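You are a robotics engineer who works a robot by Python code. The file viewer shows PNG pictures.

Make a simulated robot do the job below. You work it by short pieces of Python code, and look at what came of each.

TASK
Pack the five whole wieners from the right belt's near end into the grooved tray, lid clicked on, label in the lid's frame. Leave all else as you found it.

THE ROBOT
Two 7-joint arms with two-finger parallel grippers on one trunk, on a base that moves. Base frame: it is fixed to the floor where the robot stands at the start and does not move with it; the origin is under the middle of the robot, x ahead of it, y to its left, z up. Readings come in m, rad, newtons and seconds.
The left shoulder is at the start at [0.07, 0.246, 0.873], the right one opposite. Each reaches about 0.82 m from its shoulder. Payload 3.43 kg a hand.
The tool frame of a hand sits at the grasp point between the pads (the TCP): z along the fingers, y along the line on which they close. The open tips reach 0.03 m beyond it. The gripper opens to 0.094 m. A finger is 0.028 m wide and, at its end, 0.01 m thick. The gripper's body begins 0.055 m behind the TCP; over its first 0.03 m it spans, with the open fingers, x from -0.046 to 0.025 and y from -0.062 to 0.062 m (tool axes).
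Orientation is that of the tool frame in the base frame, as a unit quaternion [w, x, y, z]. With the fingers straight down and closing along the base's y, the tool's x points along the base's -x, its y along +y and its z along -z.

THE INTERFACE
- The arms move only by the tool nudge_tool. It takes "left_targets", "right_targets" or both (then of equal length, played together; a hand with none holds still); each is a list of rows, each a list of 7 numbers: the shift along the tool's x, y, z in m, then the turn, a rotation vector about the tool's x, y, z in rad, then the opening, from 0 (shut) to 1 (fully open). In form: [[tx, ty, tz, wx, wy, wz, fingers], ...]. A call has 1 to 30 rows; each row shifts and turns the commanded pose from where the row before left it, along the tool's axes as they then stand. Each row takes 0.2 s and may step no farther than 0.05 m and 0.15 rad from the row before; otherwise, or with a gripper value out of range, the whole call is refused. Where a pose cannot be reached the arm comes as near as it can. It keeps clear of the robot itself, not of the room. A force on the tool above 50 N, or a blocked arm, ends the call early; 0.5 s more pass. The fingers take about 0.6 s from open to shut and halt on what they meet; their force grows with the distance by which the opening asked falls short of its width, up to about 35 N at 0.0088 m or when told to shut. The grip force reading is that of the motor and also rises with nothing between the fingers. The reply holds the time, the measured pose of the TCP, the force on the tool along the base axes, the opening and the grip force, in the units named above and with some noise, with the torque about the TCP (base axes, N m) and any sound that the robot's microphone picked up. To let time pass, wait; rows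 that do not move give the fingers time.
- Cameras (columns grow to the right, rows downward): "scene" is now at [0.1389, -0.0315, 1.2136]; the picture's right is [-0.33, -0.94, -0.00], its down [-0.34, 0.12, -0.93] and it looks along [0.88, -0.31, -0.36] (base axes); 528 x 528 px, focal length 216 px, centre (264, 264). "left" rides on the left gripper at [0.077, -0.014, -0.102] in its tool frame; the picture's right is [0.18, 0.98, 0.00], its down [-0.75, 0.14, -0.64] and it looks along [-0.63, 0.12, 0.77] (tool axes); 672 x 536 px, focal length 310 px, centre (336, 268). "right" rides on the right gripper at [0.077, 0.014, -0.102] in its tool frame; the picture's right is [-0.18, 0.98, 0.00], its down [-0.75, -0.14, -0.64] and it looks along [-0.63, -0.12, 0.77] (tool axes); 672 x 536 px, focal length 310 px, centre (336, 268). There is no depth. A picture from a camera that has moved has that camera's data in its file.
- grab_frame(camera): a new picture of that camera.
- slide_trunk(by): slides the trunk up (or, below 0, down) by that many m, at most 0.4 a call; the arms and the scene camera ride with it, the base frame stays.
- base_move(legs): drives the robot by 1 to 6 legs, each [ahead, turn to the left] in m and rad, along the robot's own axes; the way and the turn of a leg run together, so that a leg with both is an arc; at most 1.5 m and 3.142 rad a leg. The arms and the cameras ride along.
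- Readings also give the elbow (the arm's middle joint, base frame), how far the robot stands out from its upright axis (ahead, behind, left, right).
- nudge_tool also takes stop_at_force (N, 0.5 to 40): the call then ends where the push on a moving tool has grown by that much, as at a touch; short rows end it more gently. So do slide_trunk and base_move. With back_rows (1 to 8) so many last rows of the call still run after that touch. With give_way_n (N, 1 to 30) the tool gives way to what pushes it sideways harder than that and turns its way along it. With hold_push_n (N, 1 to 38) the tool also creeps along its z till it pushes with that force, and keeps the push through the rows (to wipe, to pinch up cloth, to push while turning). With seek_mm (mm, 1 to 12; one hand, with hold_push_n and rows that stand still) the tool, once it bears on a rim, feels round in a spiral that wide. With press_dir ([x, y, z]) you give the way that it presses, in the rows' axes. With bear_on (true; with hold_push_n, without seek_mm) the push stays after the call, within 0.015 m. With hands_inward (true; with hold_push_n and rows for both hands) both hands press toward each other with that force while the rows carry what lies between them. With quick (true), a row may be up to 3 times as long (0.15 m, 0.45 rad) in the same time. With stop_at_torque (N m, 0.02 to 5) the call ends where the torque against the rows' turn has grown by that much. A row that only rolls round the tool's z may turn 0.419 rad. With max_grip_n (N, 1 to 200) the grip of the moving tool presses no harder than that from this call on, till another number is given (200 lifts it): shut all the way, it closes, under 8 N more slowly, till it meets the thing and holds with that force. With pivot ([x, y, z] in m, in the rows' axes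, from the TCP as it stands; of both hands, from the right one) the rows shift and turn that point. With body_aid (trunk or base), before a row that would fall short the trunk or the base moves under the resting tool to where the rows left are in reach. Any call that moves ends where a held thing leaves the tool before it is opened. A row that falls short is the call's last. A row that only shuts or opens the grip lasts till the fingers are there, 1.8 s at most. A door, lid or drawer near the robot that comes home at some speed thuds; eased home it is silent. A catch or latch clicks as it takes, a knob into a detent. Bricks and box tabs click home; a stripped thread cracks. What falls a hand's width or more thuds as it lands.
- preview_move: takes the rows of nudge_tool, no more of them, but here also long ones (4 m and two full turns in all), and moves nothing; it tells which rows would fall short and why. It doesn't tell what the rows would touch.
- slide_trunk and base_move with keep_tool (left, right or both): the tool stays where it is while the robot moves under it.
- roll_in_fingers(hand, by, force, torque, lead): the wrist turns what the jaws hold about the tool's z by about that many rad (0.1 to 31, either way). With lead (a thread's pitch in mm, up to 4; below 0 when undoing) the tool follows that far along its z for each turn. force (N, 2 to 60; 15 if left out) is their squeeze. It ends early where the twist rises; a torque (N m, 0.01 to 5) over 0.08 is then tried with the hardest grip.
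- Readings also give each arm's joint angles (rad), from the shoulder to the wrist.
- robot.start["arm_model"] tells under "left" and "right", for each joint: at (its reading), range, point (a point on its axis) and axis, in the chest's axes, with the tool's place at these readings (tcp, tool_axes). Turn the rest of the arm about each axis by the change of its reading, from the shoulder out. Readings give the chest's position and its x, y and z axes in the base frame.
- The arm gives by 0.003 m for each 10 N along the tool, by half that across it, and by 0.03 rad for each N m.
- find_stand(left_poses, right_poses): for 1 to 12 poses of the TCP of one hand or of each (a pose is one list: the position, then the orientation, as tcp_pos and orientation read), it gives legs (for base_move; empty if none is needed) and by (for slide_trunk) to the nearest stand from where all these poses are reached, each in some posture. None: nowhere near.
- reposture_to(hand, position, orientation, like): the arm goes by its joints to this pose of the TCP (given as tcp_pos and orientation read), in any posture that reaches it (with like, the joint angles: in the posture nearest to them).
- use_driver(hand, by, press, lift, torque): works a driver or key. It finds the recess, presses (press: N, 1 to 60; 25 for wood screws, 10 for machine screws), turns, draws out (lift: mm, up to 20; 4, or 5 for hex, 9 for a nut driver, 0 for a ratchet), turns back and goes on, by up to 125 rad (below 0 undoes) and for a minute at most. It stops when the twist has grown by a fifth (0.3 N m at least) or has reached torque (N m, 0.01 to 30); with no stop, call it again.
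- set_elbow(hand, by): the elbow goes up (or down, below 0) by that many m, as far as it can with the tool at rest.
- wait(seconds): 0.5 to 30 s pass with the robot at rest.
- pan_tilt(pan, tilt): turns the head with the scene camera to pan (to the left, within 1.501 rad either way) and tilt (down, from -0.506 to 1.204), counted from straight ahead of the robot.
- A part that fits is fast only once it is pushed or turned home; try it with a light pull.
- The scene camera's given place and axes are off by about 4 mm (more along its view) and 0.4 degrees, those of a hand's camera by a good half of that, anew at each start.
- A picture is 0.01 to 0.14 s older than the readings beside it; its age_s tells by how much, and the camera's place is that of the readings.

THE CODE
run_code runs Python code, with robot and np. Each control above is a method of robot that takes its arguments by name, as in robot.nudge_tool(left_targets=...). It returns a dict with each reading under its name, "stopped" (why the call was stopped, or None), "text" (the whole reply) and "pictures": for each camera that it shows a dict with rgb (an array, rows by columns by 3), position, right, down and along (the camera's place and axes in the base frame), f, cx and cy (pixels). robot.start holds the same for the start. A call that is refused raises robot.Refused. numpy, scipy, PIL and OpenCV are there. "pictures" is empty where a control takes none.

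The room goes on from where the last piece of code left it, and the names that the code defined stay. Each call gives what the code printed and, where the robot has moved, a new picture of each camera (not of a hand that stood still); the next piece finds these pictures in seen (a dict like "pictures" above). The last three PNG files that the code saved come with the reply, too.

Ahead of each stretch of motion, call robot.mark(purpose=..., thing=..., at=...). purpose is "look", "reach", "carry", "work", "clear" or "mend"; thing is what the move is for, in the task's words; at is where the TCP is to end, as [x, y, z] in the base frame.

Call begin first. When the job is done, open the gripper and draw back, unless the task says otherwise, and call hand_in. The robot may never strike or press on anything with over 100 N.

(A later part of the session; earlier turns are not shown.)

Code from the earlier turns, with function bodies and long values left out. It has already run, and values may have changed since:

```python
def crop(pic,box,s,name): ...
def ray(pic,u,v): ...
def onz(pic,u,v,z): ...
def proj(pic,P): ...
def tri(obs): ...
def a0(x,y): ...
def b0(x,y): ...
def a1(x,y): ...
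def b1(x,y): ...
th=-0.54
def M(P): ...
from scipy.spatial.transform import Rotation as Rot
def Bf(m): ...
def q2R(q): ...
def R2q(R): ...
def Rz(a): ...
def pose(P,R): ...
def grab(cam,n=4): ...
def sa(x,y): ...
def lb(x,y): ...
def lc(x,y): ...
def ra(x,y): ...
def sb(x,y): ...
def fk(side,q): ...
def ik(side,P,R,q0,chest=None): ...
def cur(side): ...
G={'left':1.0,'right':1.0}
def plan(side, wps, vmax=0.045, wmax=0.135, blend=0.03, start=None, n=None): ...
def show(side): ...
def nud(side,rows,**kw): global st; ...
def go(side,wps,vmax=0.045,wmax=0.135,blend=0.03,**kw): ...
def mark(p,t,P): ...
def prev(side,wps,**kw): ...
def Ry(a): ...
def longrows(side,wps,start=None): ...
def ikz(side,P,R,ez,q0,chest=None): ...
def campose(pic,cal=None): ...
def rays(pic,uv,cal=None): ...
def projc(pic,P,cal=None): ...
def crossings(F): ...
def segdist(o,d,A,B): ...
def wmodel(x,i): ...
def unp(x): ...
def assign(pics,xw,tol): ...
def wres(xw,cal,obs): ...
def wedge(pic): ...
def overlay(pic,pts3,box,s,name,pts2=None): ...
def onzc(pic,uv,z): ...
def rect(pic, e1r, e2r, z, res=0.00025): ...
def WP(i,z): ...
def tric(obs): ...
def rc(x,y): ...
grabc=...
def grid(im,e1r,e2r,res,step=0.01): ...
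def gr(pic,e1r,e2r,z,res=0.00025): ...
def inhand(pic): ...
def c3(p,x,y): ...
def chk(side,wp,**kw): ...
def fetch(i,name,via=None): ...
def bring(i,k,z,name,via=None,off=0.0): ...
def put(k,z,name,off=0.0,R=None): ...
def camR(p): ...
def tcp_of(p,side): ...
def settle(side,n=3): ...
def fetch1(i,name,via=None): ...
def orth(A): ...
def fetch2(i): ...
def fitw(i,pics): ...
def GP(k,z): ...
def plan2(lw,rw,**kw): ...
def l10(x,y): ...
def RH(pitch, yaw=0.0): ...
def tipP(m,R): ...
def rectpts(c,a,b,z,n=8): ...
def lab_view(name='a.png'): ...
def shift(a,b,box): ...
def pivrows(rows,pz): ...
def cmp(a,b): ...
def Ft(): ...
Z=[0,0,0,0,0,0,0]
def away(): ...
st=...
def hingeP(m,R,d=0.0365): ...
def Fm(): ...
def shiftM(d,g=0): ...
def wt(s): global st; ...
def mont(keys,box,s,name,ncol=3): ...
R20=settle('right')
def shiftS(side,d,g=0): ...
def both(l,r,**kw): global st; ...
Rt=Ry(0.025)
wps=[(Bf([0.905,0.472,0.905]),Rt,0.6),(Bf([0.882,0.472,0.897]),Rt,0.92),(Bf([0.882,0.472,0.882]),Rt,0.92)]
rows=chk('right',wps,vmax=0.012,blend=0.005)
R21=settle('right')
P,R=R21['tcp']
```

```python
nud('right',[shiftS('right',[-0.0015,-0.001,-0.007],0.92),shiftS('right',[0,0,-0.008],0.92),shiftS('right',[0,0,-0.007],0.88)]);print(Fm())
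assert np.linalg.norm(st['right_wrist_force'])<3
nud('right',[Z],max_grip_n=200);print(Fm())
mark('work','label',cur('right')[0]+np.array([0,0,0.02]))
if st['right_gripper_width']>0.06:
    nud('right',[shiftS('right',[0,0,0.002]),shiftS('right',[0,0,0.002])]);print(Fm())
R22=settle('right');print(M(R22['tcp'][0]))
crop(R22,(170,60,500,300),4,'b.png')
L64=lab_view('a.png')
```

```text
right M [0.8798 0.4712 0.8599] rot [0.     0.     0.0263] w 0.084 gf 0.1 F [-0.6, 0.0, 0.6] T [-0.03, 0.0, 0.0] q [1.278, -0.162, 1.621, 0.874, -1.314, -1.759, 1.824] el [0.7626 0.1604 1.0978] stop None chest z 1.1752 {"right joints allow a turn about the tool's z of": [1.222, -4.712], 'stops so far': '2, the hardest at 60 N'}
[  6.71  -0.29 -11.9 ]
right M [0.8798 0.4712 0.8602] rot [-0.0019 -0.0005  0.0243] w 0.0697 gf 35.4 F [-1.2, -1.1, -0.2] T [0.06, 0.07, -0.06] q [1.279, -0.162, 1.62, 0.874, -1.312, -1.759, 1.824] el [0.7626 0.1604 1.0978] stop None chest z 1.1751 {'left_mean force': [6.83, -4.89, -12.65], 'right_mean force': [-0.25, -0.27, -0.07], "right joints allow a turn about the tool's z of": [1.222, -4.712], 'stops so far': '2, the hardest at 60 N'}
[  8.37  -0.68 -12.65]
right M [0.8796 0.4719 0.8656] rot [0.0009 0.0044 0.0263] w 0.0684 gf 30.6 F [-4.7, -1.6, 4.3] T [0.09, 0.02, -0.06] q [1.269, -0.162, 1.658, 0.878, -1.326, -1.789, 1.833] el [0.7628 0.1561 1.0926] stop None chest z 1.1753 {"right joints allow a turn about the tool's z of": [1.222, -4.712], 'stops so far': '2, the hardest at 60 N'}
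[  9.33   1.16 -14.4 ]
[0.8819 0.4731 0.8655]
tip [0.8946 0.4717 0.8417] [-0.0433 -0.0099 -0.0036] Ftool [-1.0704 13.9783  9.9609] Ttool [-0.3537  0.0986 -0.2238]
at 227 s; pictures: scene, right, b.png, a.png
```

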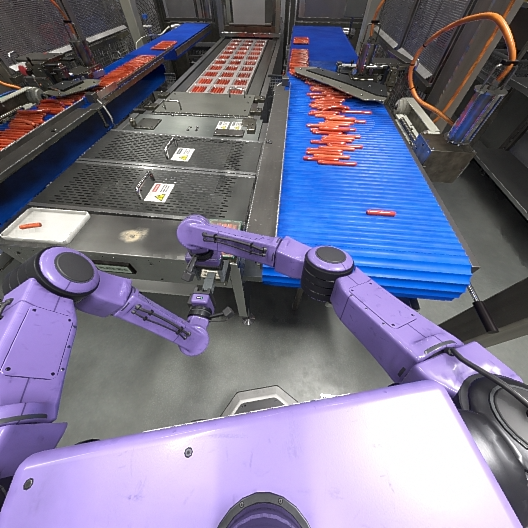

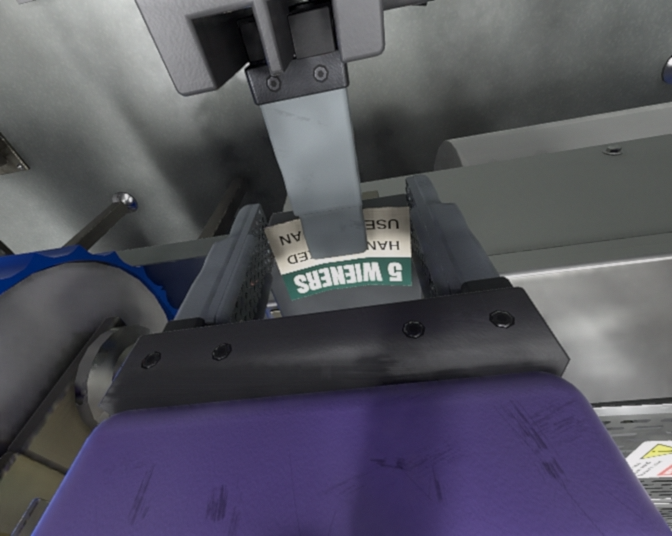

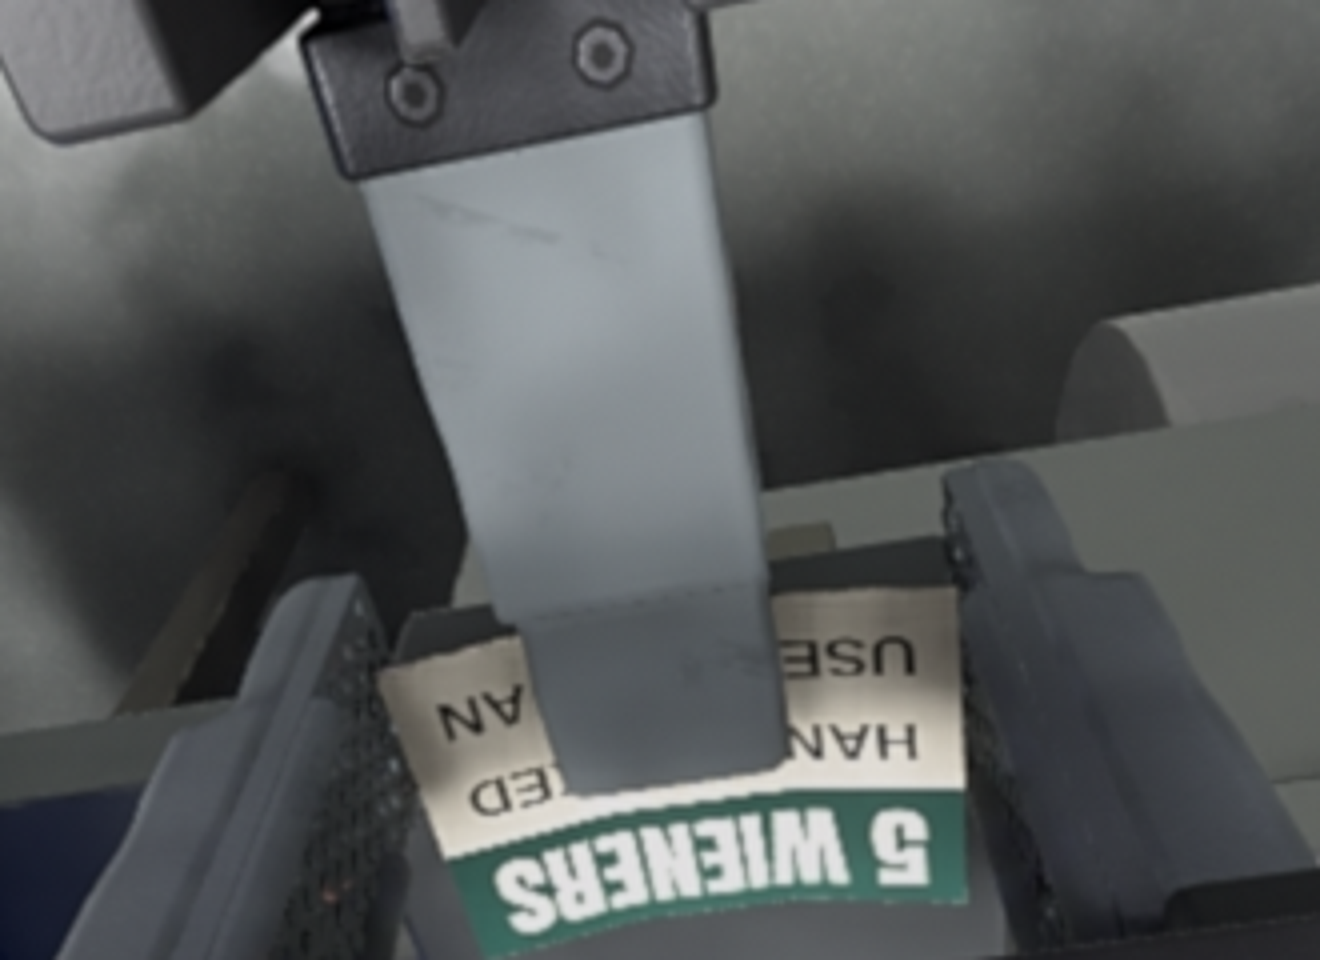

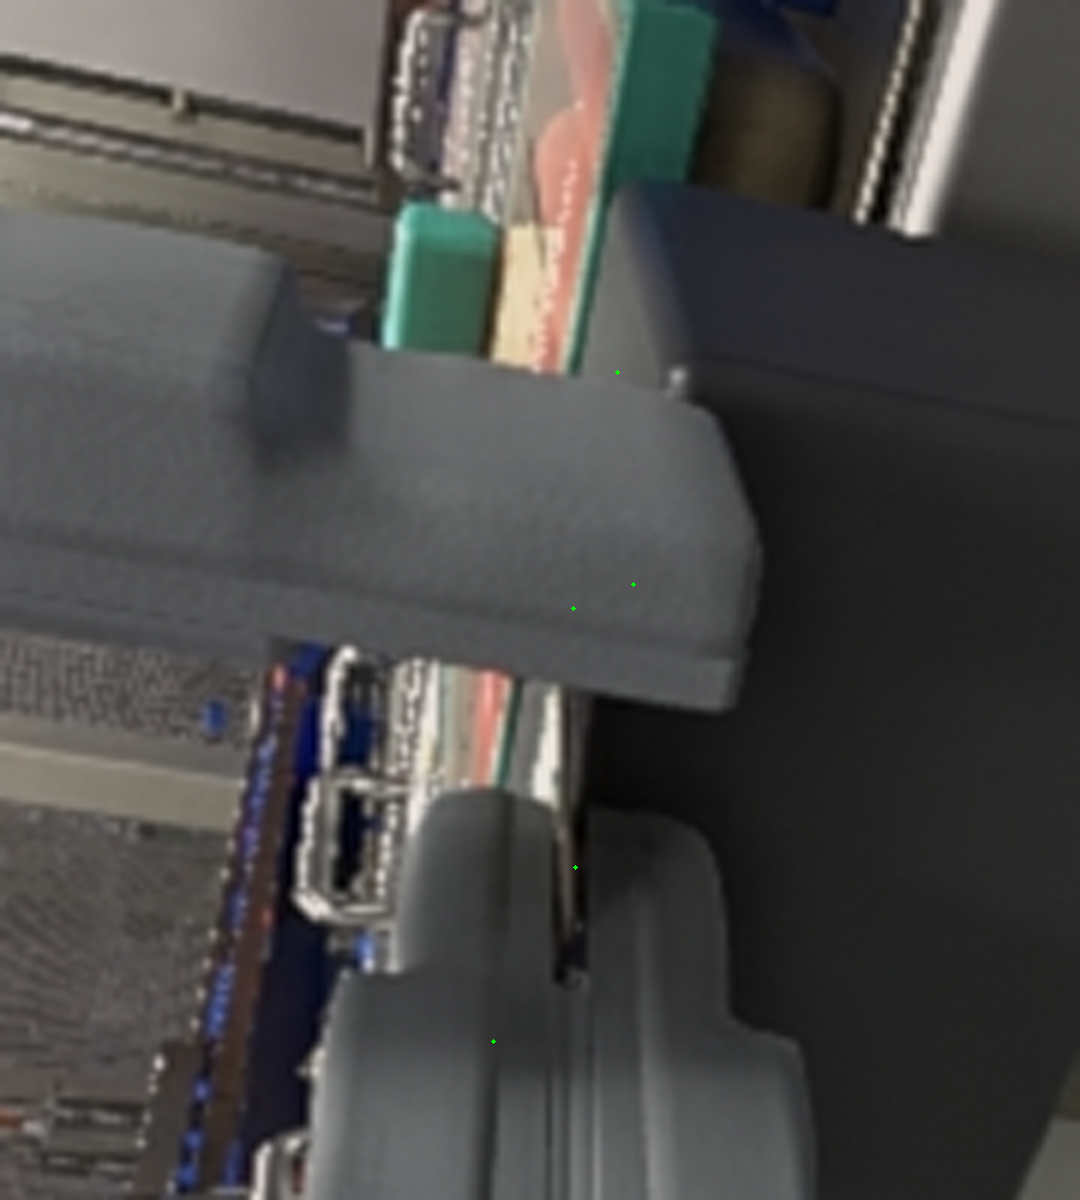

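```python
print(st['text'])
R23=settle('right')
crop(R23,(240,180,440,320),7,'a.png')
L65=settle('left')
crop(L65,(290,130,380,240),10,'b.png')
S14=grabc('scene');crop(S14,(180,235,250,305),12,'c.png')
```

```text
t: 227.5
left_tcp_pos: [0.9848, -0.0393, 0.842]
left_orientation: [0.344, -0.361, 0.625, -0.601]
left_wrist_force: [8.6, -3.8, -14.4]
left_torque: [-0.02, 0.42, -0.09]
left_gripper_width: 0.001
left_grip_force: 35.4
left_joint angles: [1.585, 0.216, 0.419, 1.836, -1.019, 1.925, 0.466]
left_elbow: [0.882, 0.1869, 1.1526]
right_tcp_pos: [0.9971, -0.0475, 0.8656]
right_orientation: [-0.002, 0.254, 0.967, 0.001]
right_wrist_force: [-4.7, -1.6, 4.3]
right_torque: [0.09, 0.02, -0.06]
right_gripper_width: 0.0684
right_grip_force: 30.6
right_joint angles: [1.269, -0.162, 1.658, 0.878, -1.326, -1.789, 1.833]
right_elbow: [0.7345, -0.2583, 1.0926]
right joints allow a turn about the tool's z of: [1.222, -4.712]
trunk travel left (down, up): [-0.756, 0.084]
robot x, y, heading: [0.4578, -0.0005, -0.285]
stands out: [0.589, 0.272, 0.361, 0.309]
chest position: [0.4598, 0.0001, 1.1753]
chest axes: [[0.9613, -0.2754, -0.0021], [0.2754, 0.9613, 0.0005], [0.0019, -0.001, 1.0]]
head pan, tilt: [-0.15, 0.951]
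stops so far: 2, the hardest at 60 N
at 227 s; pictures: a.png, b.png, c.png
```

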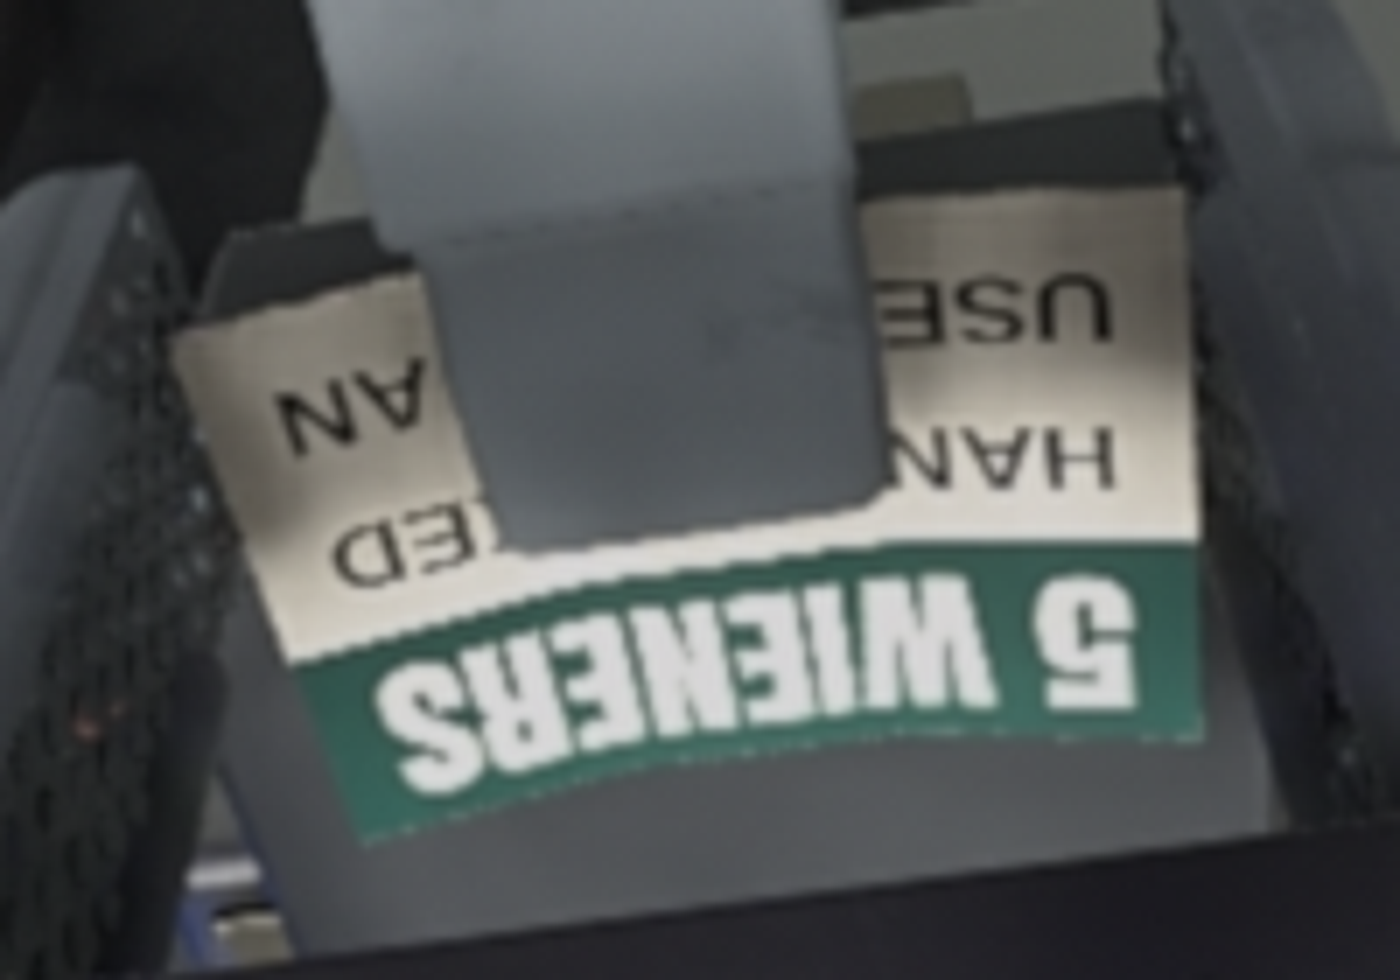

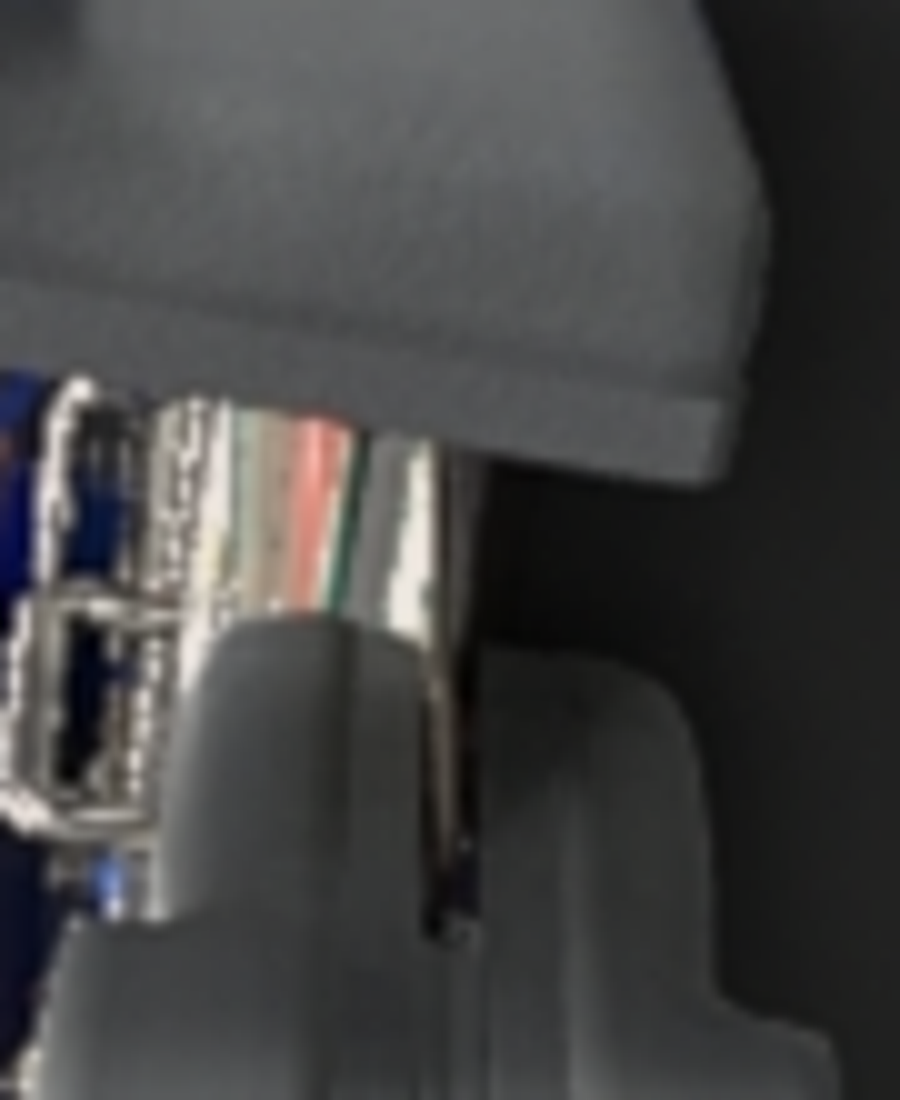

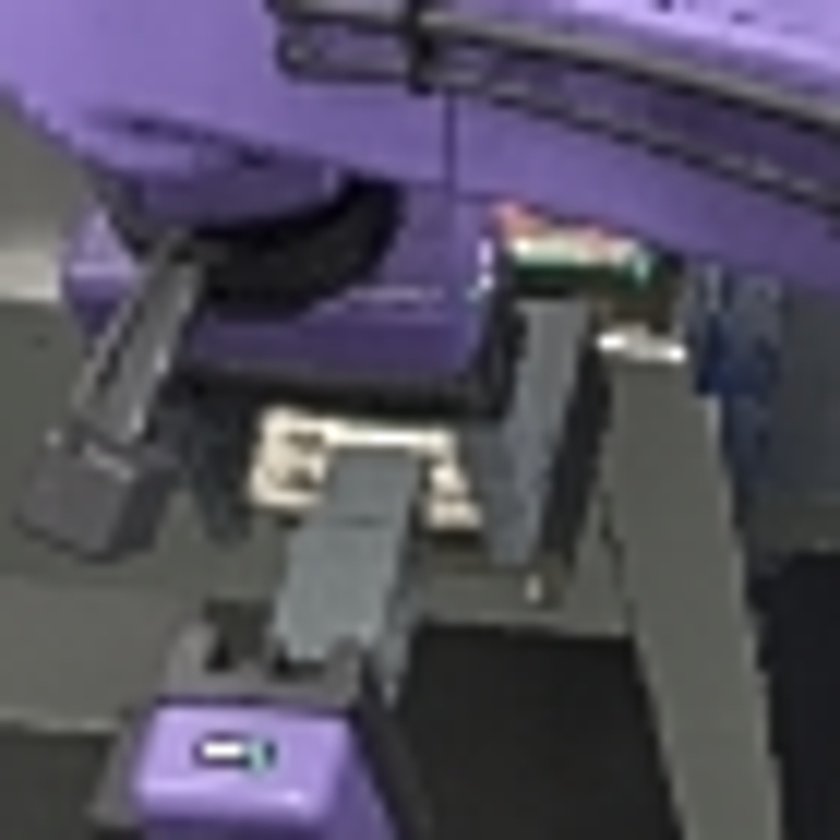

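```python
def Fr():
    f=np.array(st.get('right_mean force',st['right_wrist_force']));return np.round(Rz(th).T@f,2)
nud('right',[shiftS('right',[0,0,0.001]),shiftS('right',[0,0,0.002]),shiftS('right',[0,0,0.002])],max_grip_n=5);print(Fm(),Fr())
R24=settle('right');print(M(R24['tcp'][0]))
crop(R24,(240,160,440,320),6,'b.png')
L66=lab_view('a.png')
```

```text
right M [0.8778 0.4715 0.8695] rot [0.0028 0.0049 0.0263] w 0.0697 gf 3.7 F [-3.0, 1.0, -1.8] T [0.0, 0.05, -0.04] q [1.276, -0.155, 1.656, 0.89, -1.316, -1.794, 1.84] el [0.7646 0.1554 1.0975] stop None chest z 1.1766 {"right joints allow a turn about the tool's z of": [1.222, -4.712], 'stops so far': '2, the hardest at 60 N'}
[2.83 2.28 2.4 ] [-3.09 -0.68 -1.8 ]
[0.8794 0.4729 0.8694]
tip [0.8925 0.4717 0.846 ] [-0.0247 -0.0138 -0.0022] Ftool [-2.2211 -2.475   2.8126] Ttool [ 0.0634 -0.0696 -0.0115]
at 229 s; pictures: scene, right, left, b.png, a.png
```

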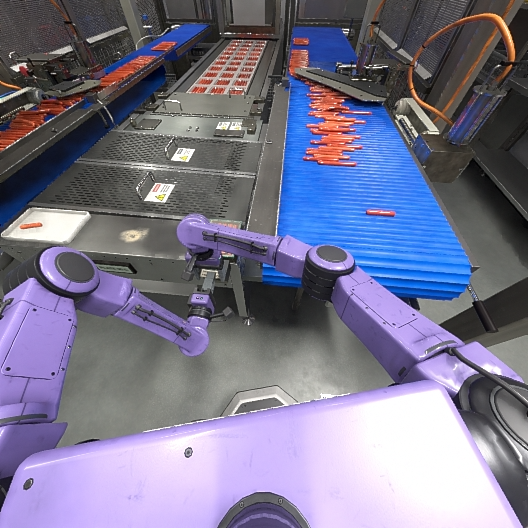

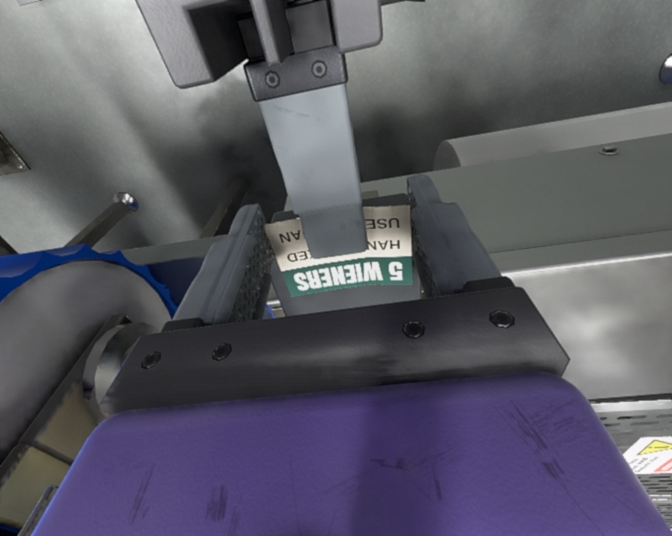

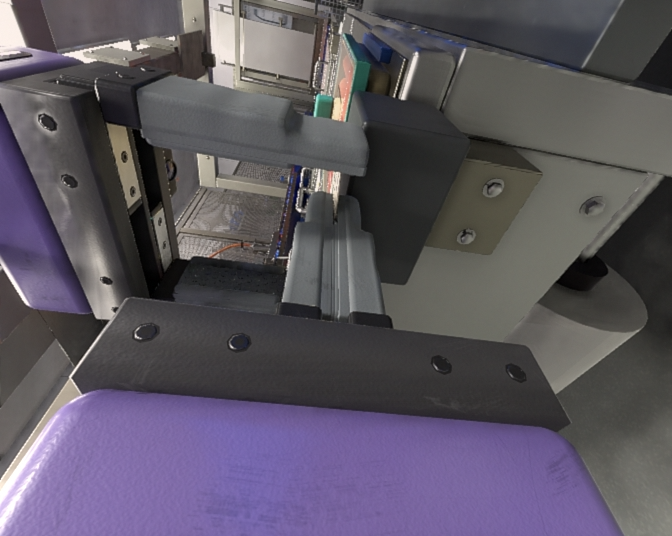

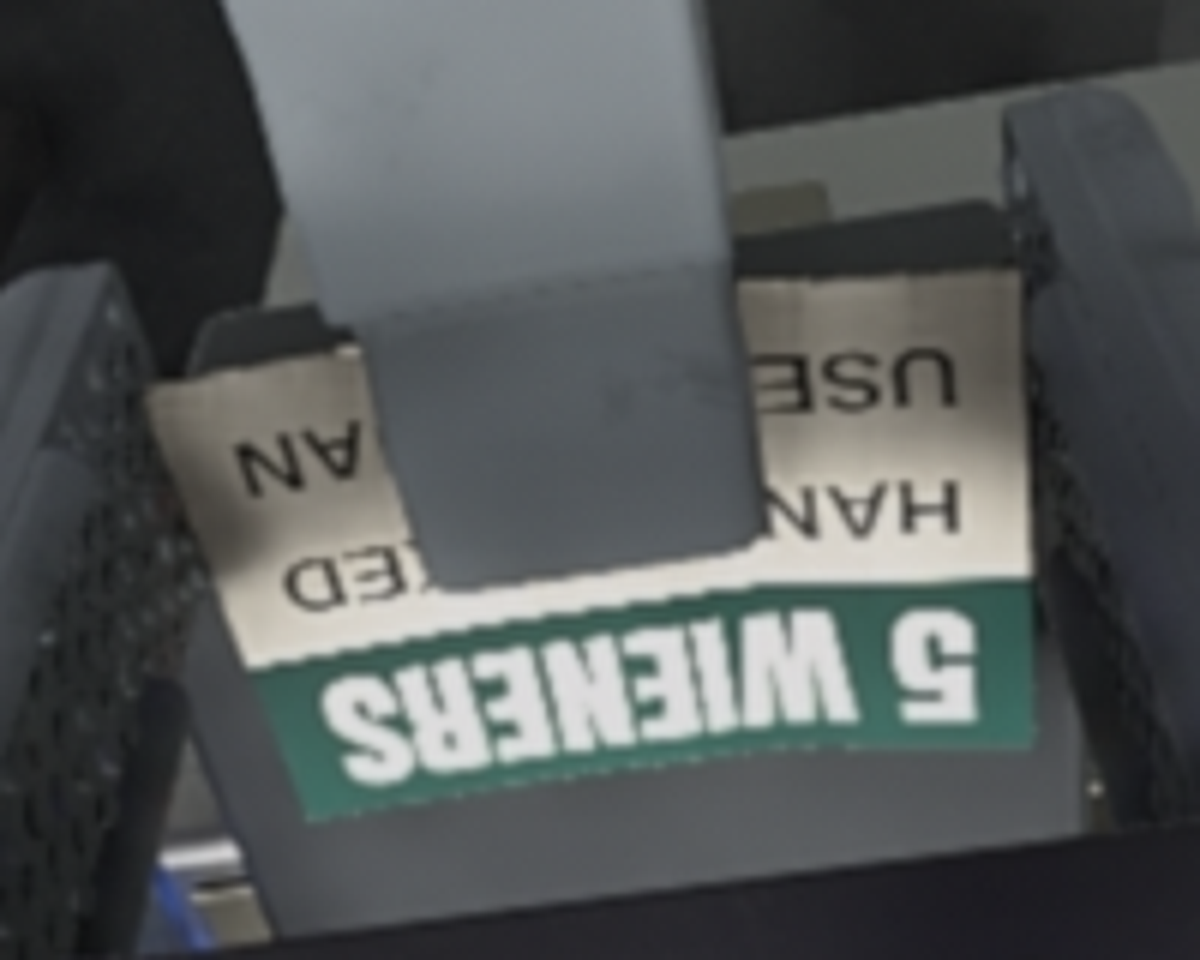

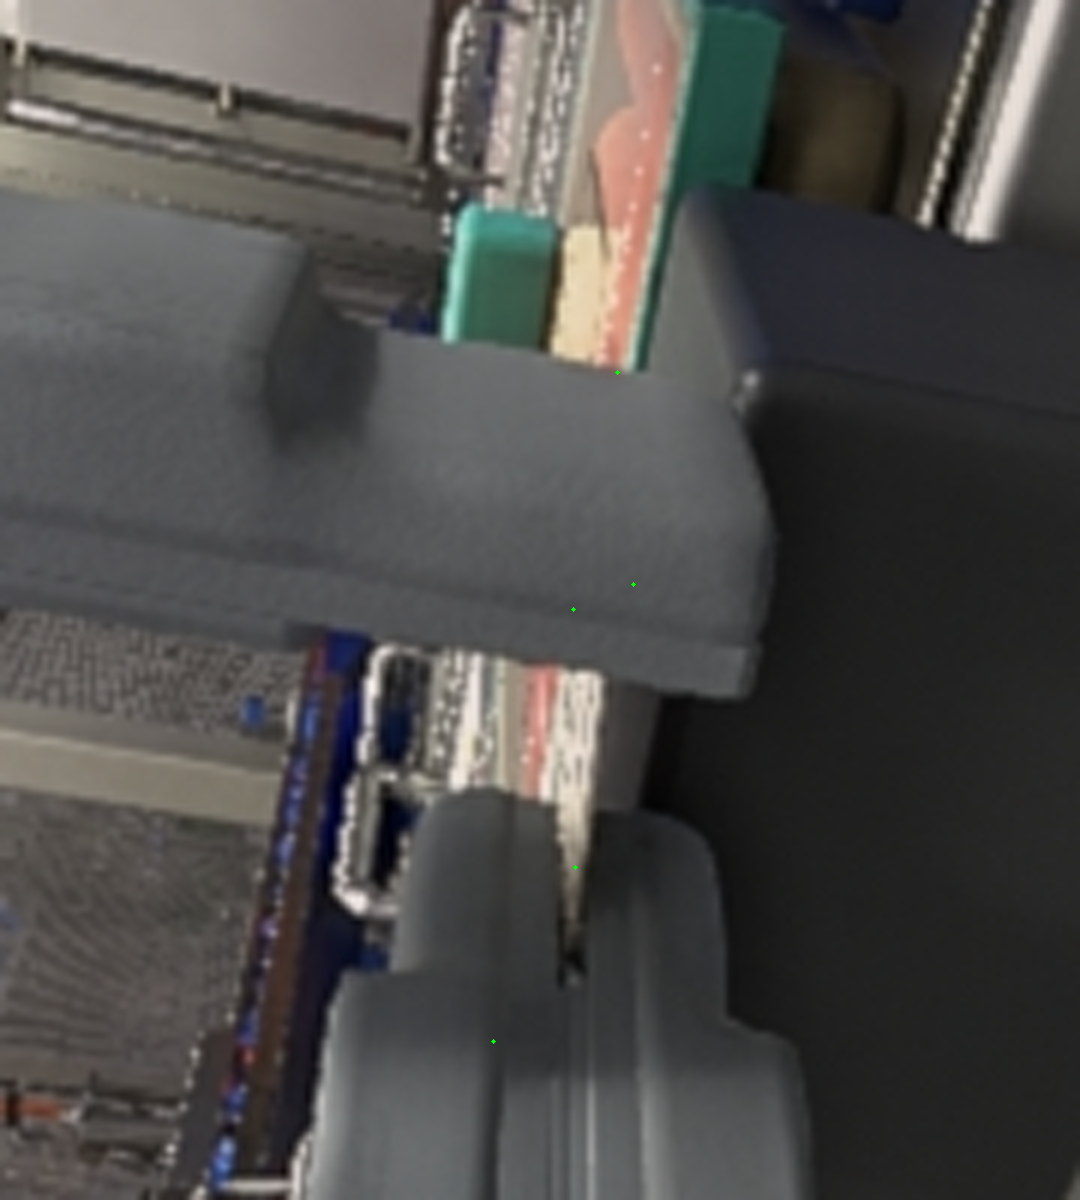

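```python
mark('clear','label',Bf([0.90,0.30,1.07]))
l=[shiftM([0,0,0.004]),shiftM([0,0,0.004]),shiftM([0,0,0.004]),shiftM([0,0,0.004]),shiftM([0,0,0.004]),shiftM([0,0,0.002])]
r=[shiftS('right',[0,0,0.004],0.9),shiftS('right',[0,0,0.004],0.9),shiftS('right',[0,0,0.005],0.9),shiftS('right',[0.002,0,0.015],0.9),shiftS('right',[0.004,0,0.03],0.9),shiftS('right',[0.006,-0.002,0.04],0.8)]
r+=[shiftS('right',d,g) for d,g in (([0.008,-0.008,0.042],0.6),([0.008,-0.022,0.035],0.4),([0.008,-0.038,0.018],0.2),([0.008,-0.042,0.006],0),([0.004,-0.035,0.002],0),([0,-0.015,0],0))]
l+=[Z]*(len(r)-len(l))
pv=robot.preview_move(left_targets=l,right_targets=r);print(pv['text'])
assert 'every row' in pv['text']
both(l,r);print(Fm(),Fr())
R25=settle('right');print(M(R25['tcp'][0]))
L67=lab_view('a.png')
```

```text
every row is in reach
left M [0.8625 0.4701 0.8682] rot [-1.1811 -1.2015  1.2311] w 0.0005 gf 34.4 F [-0.2, 0.2, -0.4] T [0.01, 0.04, -0.03] q [1.662, 0.227, 0.421, 1.918, -1.012, 1.951, 0.436] el [0.6582 0.6176 1.1713] stop None chest z 1.1732 {"left joints allow a turn about the tool's z of": [2.094, -2.793], "right joints allow a turn about the tool's z of": [2.094, -5.411], 'stops so far': '2, the hardest at 60 N'}
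right M [0.9265 0.3104 1.0729] rot [ 0.0063 -0.0003  0.0306] w 0.0546 gf 0.0 F [0.4, -0.1, -0.9] T [0.02, -0.02, 0.01] q [1.59, 0.407, 1.794, 1.452, -0.766, -2.257, 2.093] el [0.8137 0.0021 1.1868] stop None chest z 1.1732 {"left joints allow a turn about the tool's z of": [2.094, -2.793], "right joints allow a turn about the tool's z of": [2.094, -5.411], 'stops so far': '2, the hardest at 60 N'}
[-0.27  0.07 -0.4 ] [ 0.39  0.12 -0.9 ]
[0.9277 0.3119 1.0723]
tip [0.8923 0.4711 0.867 ] [-0.0259 -0.0124 -0.0005] Ftool [-0.0736  0.4069 -0.2627] Ttool [-0.0397  0.0303 -0.0105]
at 233 s; pictures: scene, right, left, a.png
```

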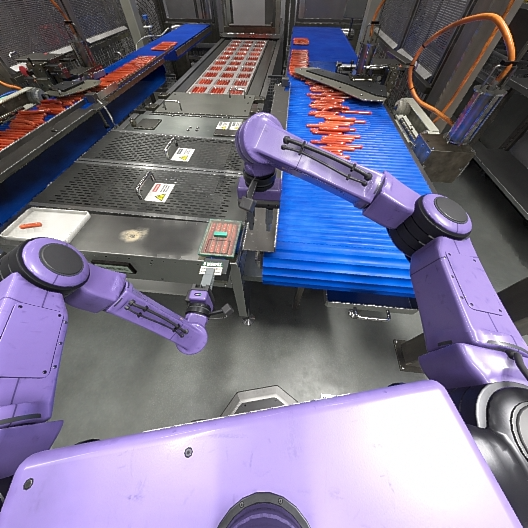

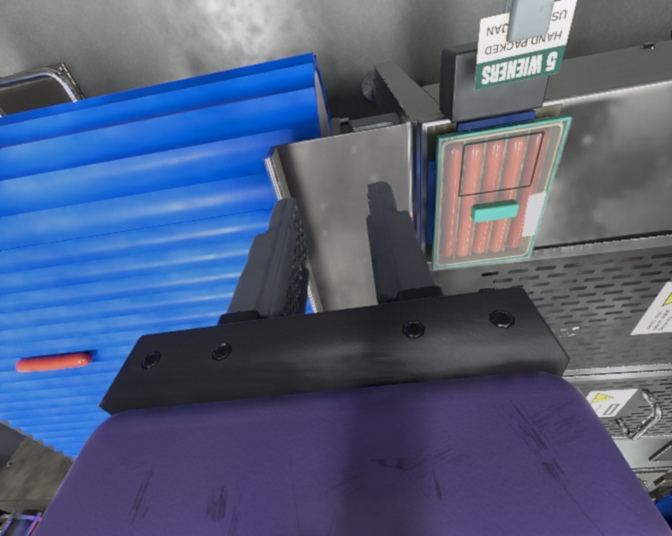

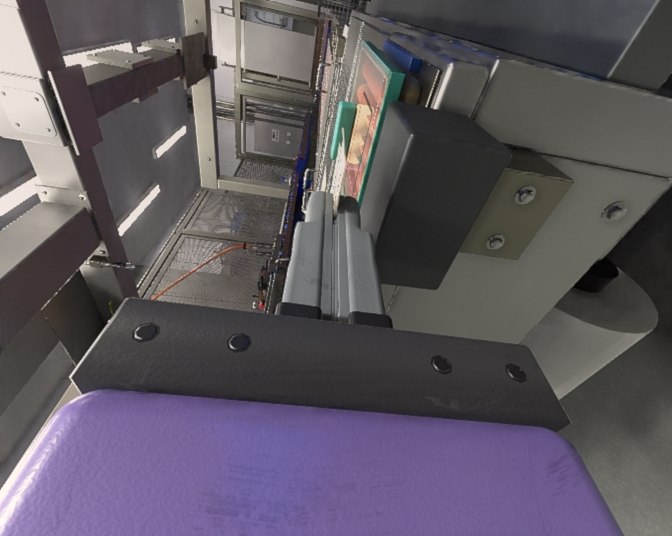

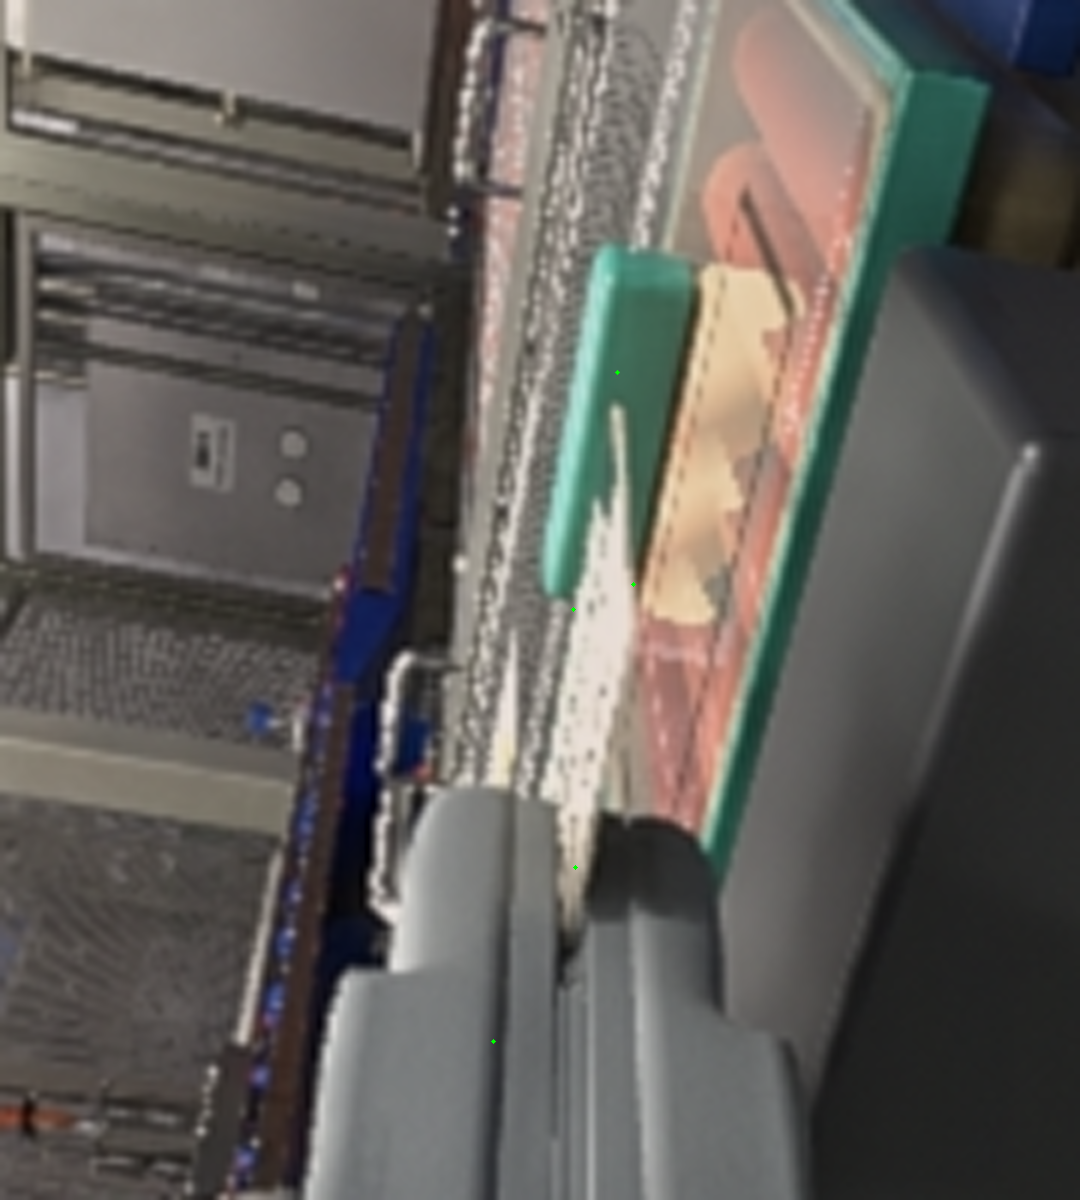

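```python
S15=grabc('scene')
R25=settle('right')
crop(R25,(250,0,590,280),4,'a.png')
P,R=L67['tcp']
overlay(S15,[P+R@np.array([x,-0.014,-0.102]) for x in (0.077,0.10,0.115,0.13)]+[Bf([0.91,0.362,0.96]),Bf([1.0,0.362,0.96]),Bf([1.1,0.362,0.96])],(180,205,290,325),10,'b.png')
```

```text
at 235 s; pictures: a.png, b.png
```

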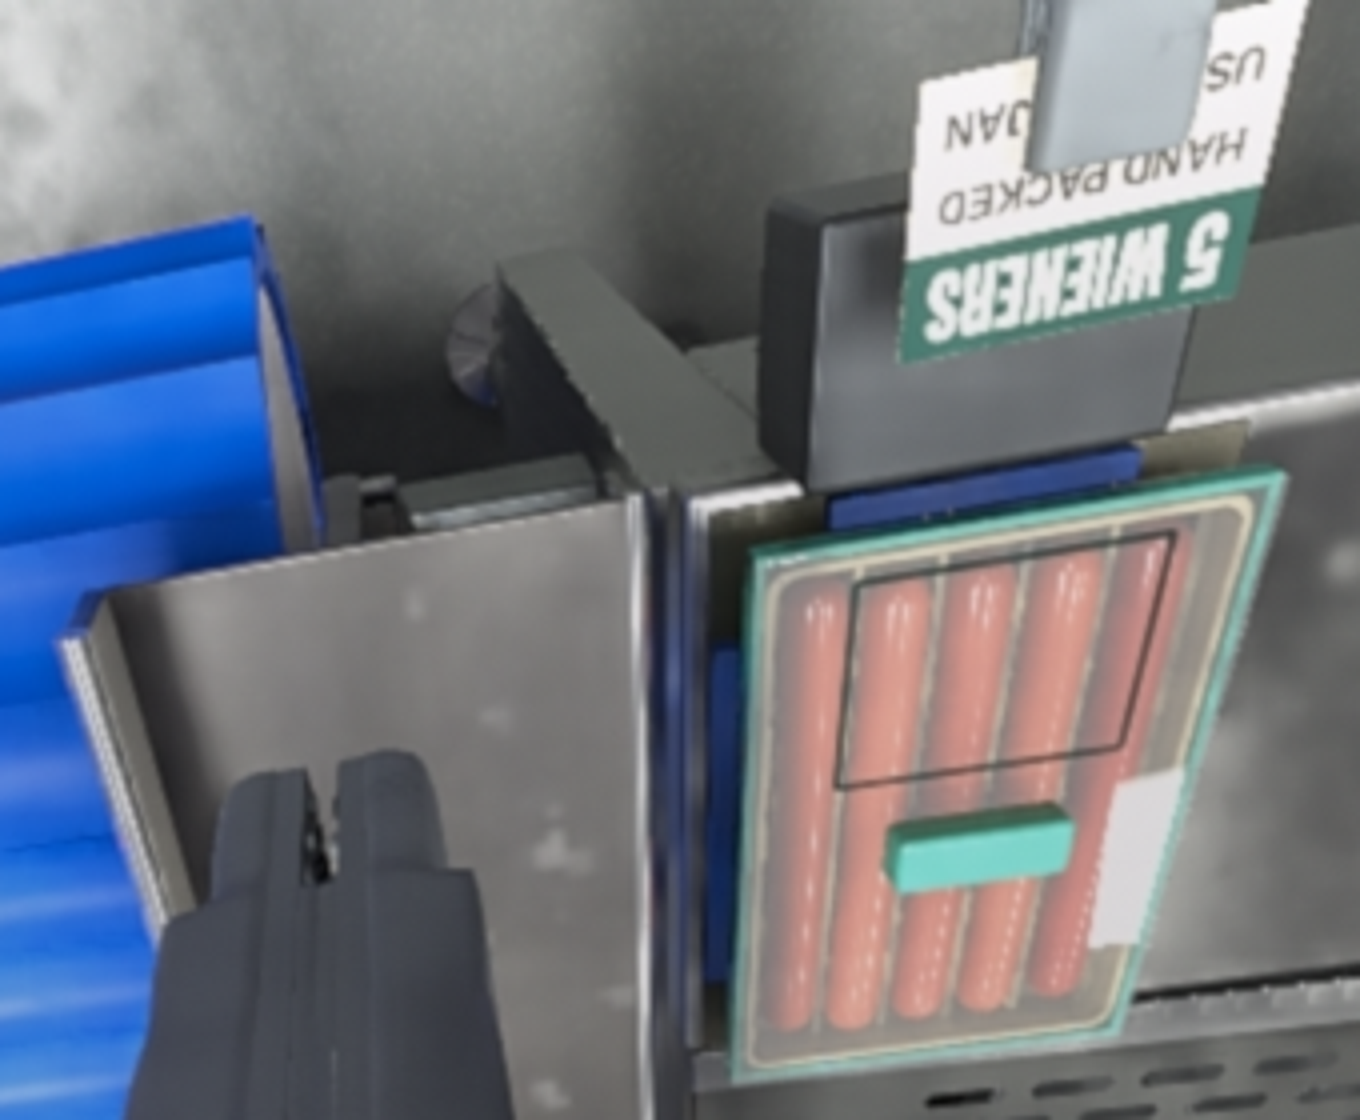

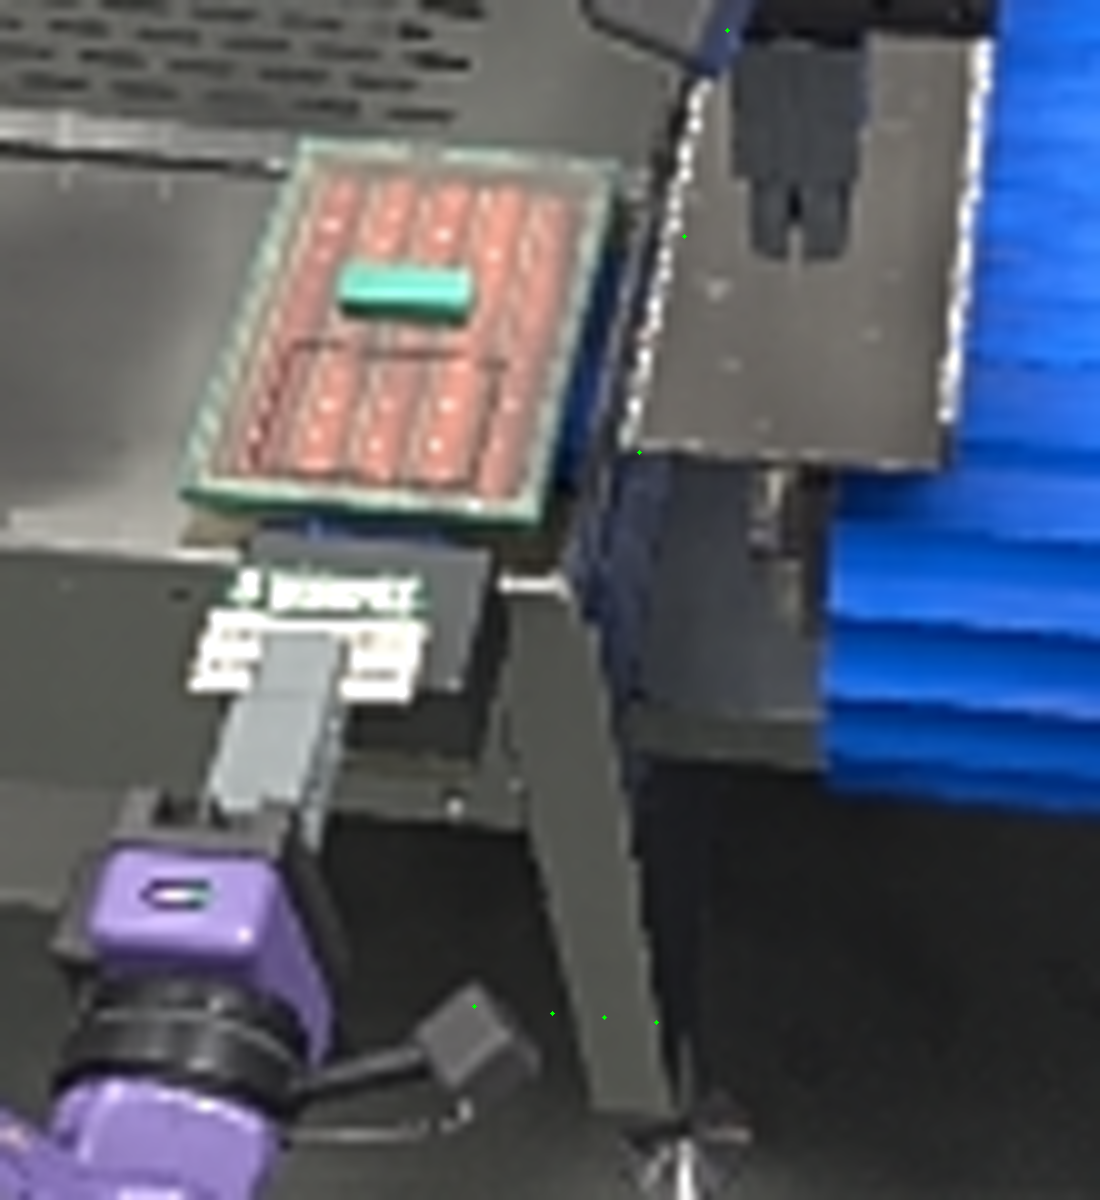

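```python
def c4(u,v): return (250+u/4,v/4)
for z in (0.94,0.95,0.96,0.97): print(z,M(onzc(R25,[c4(641,492)],z)[0]))
print(M(tric([(R25,*c4(641,492)),(S15,180+62.2,205+44.8)])[0]))
P,R=L67['tcp']
def onplane(pic,uv,P0,n):
    o,d=rays(pic,uv);return o+d*(((P0-o)@n)/(d@n))[:,None]
lc=onplane(R25,[c4(898,363),c4(1235,297),c4(921,81)],P,R[:,1])
print('label in tool',(lc-P)@R);print([M(x) for x in lc])
fr=onzc(R25,[c4(856,583),c4(1174,532),c4(1121,747),c4(838,789)],0.8425)
print('frame',np.array([M(x) for x in fr]))
# stereo for the two right-hand corners of the label
for (ur,vr),(ul,vl) in (((898,363),(616,404)),((921,81),(636,640))):
    X,e=tric([(R25,*c4(ur,vr)),(L67,240+ul/6,60+vl/6)]);print((X-P)@R,e)
```

```text
0.94 [0.9182 0.3669 0.94  ]
0.95 [0.9152 0.3651 0.95  ]
0.96 [0.9123 0.3633 0.96  ]
0.97 [0.9094 0.3614 0.97  ]
[0.9129 0.3657 0.9579]
label in tool [[ 0.035  -0.      0.0588]
 [-0.0352 -0.      0.0583]
 [ 0.0361  0.      0.009 ]]
[array([0.9217, 0.4366, 0.8662]), array([0.92  , 0.5067, 0.8662]), array([0.8719, 0.4346, 0.8675])]
frame [[0.9786 0.4405 0.8425]
 [0.978  0.5203 0.8425]
 [1.0381 0.5208 0.8425]
 [1.0389 0.4413 0.8425]]
[ 0.0355 -0.0006  0.0587] [array([-0.3,  0.1]), array([-0.2,  0.5])]
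[ 0.0361 -0.0004  0.0089] [array([ 0.1, -0. ]), array([ 0.1, -0.2])]
at 235 s; pictures: none, as the robot has not moved
```

```python
DE=0.0586
def edgeP(m,R): return Bf(m)-R[:,2]*DE
yh=-0.003
R1_=RH(0.5,yh);R2_=RH(0.85,yh)
wps=[(edgeP([0.985,0.479,0.878],R1_),R1_,0),(edgeP([1.0345,0.4808,0.853],R2_),R2_,0)]
rows=chk('left',wps,vmax=0.02,wmax=0.08,blend=0.02)
mark('carry','label',hingeP([1.018,0.4806,0.843],R2_,0.042))
nud('left',rows,max_grip_n=200);print(Fm())
L68=settle('left');R26=settle('right')
P,R=L68['tcp'];print('edge',M(P+R[:,2]*DE),Rot.from_matrix(R2_.T@R).as_rotvec())
crop(L68,(270,80,450,260),7,'a.png')
crop(R26,(400,60,600,260),6,'b.png')
```

```text
left M [0.9941 0.4805 0.8972] rot [-0.5668 -0.5627  1.4894] w 0.0005 gf 34.7 F [-0.4, 0.1, 1.0] T [0.01, 0.01, -0.01] q [2.065, 0.031, 0.405, 1.534, 0.834, 0.311, 0.281] el [0.6556 0.5612 1.2857] stop None chest z 1.174 {"left joints allow a turn about the tool's z of": [2.967, -4.538], 'stops so far': '2, the hardest at 60 N'}
[-0.39 -0.12  1.  ]
edge [1.0334 0.4796 0.8542] [0.0026 0.003  0.0019]
at 238 s; pictures: scene, right, left, a.png, b.png
```

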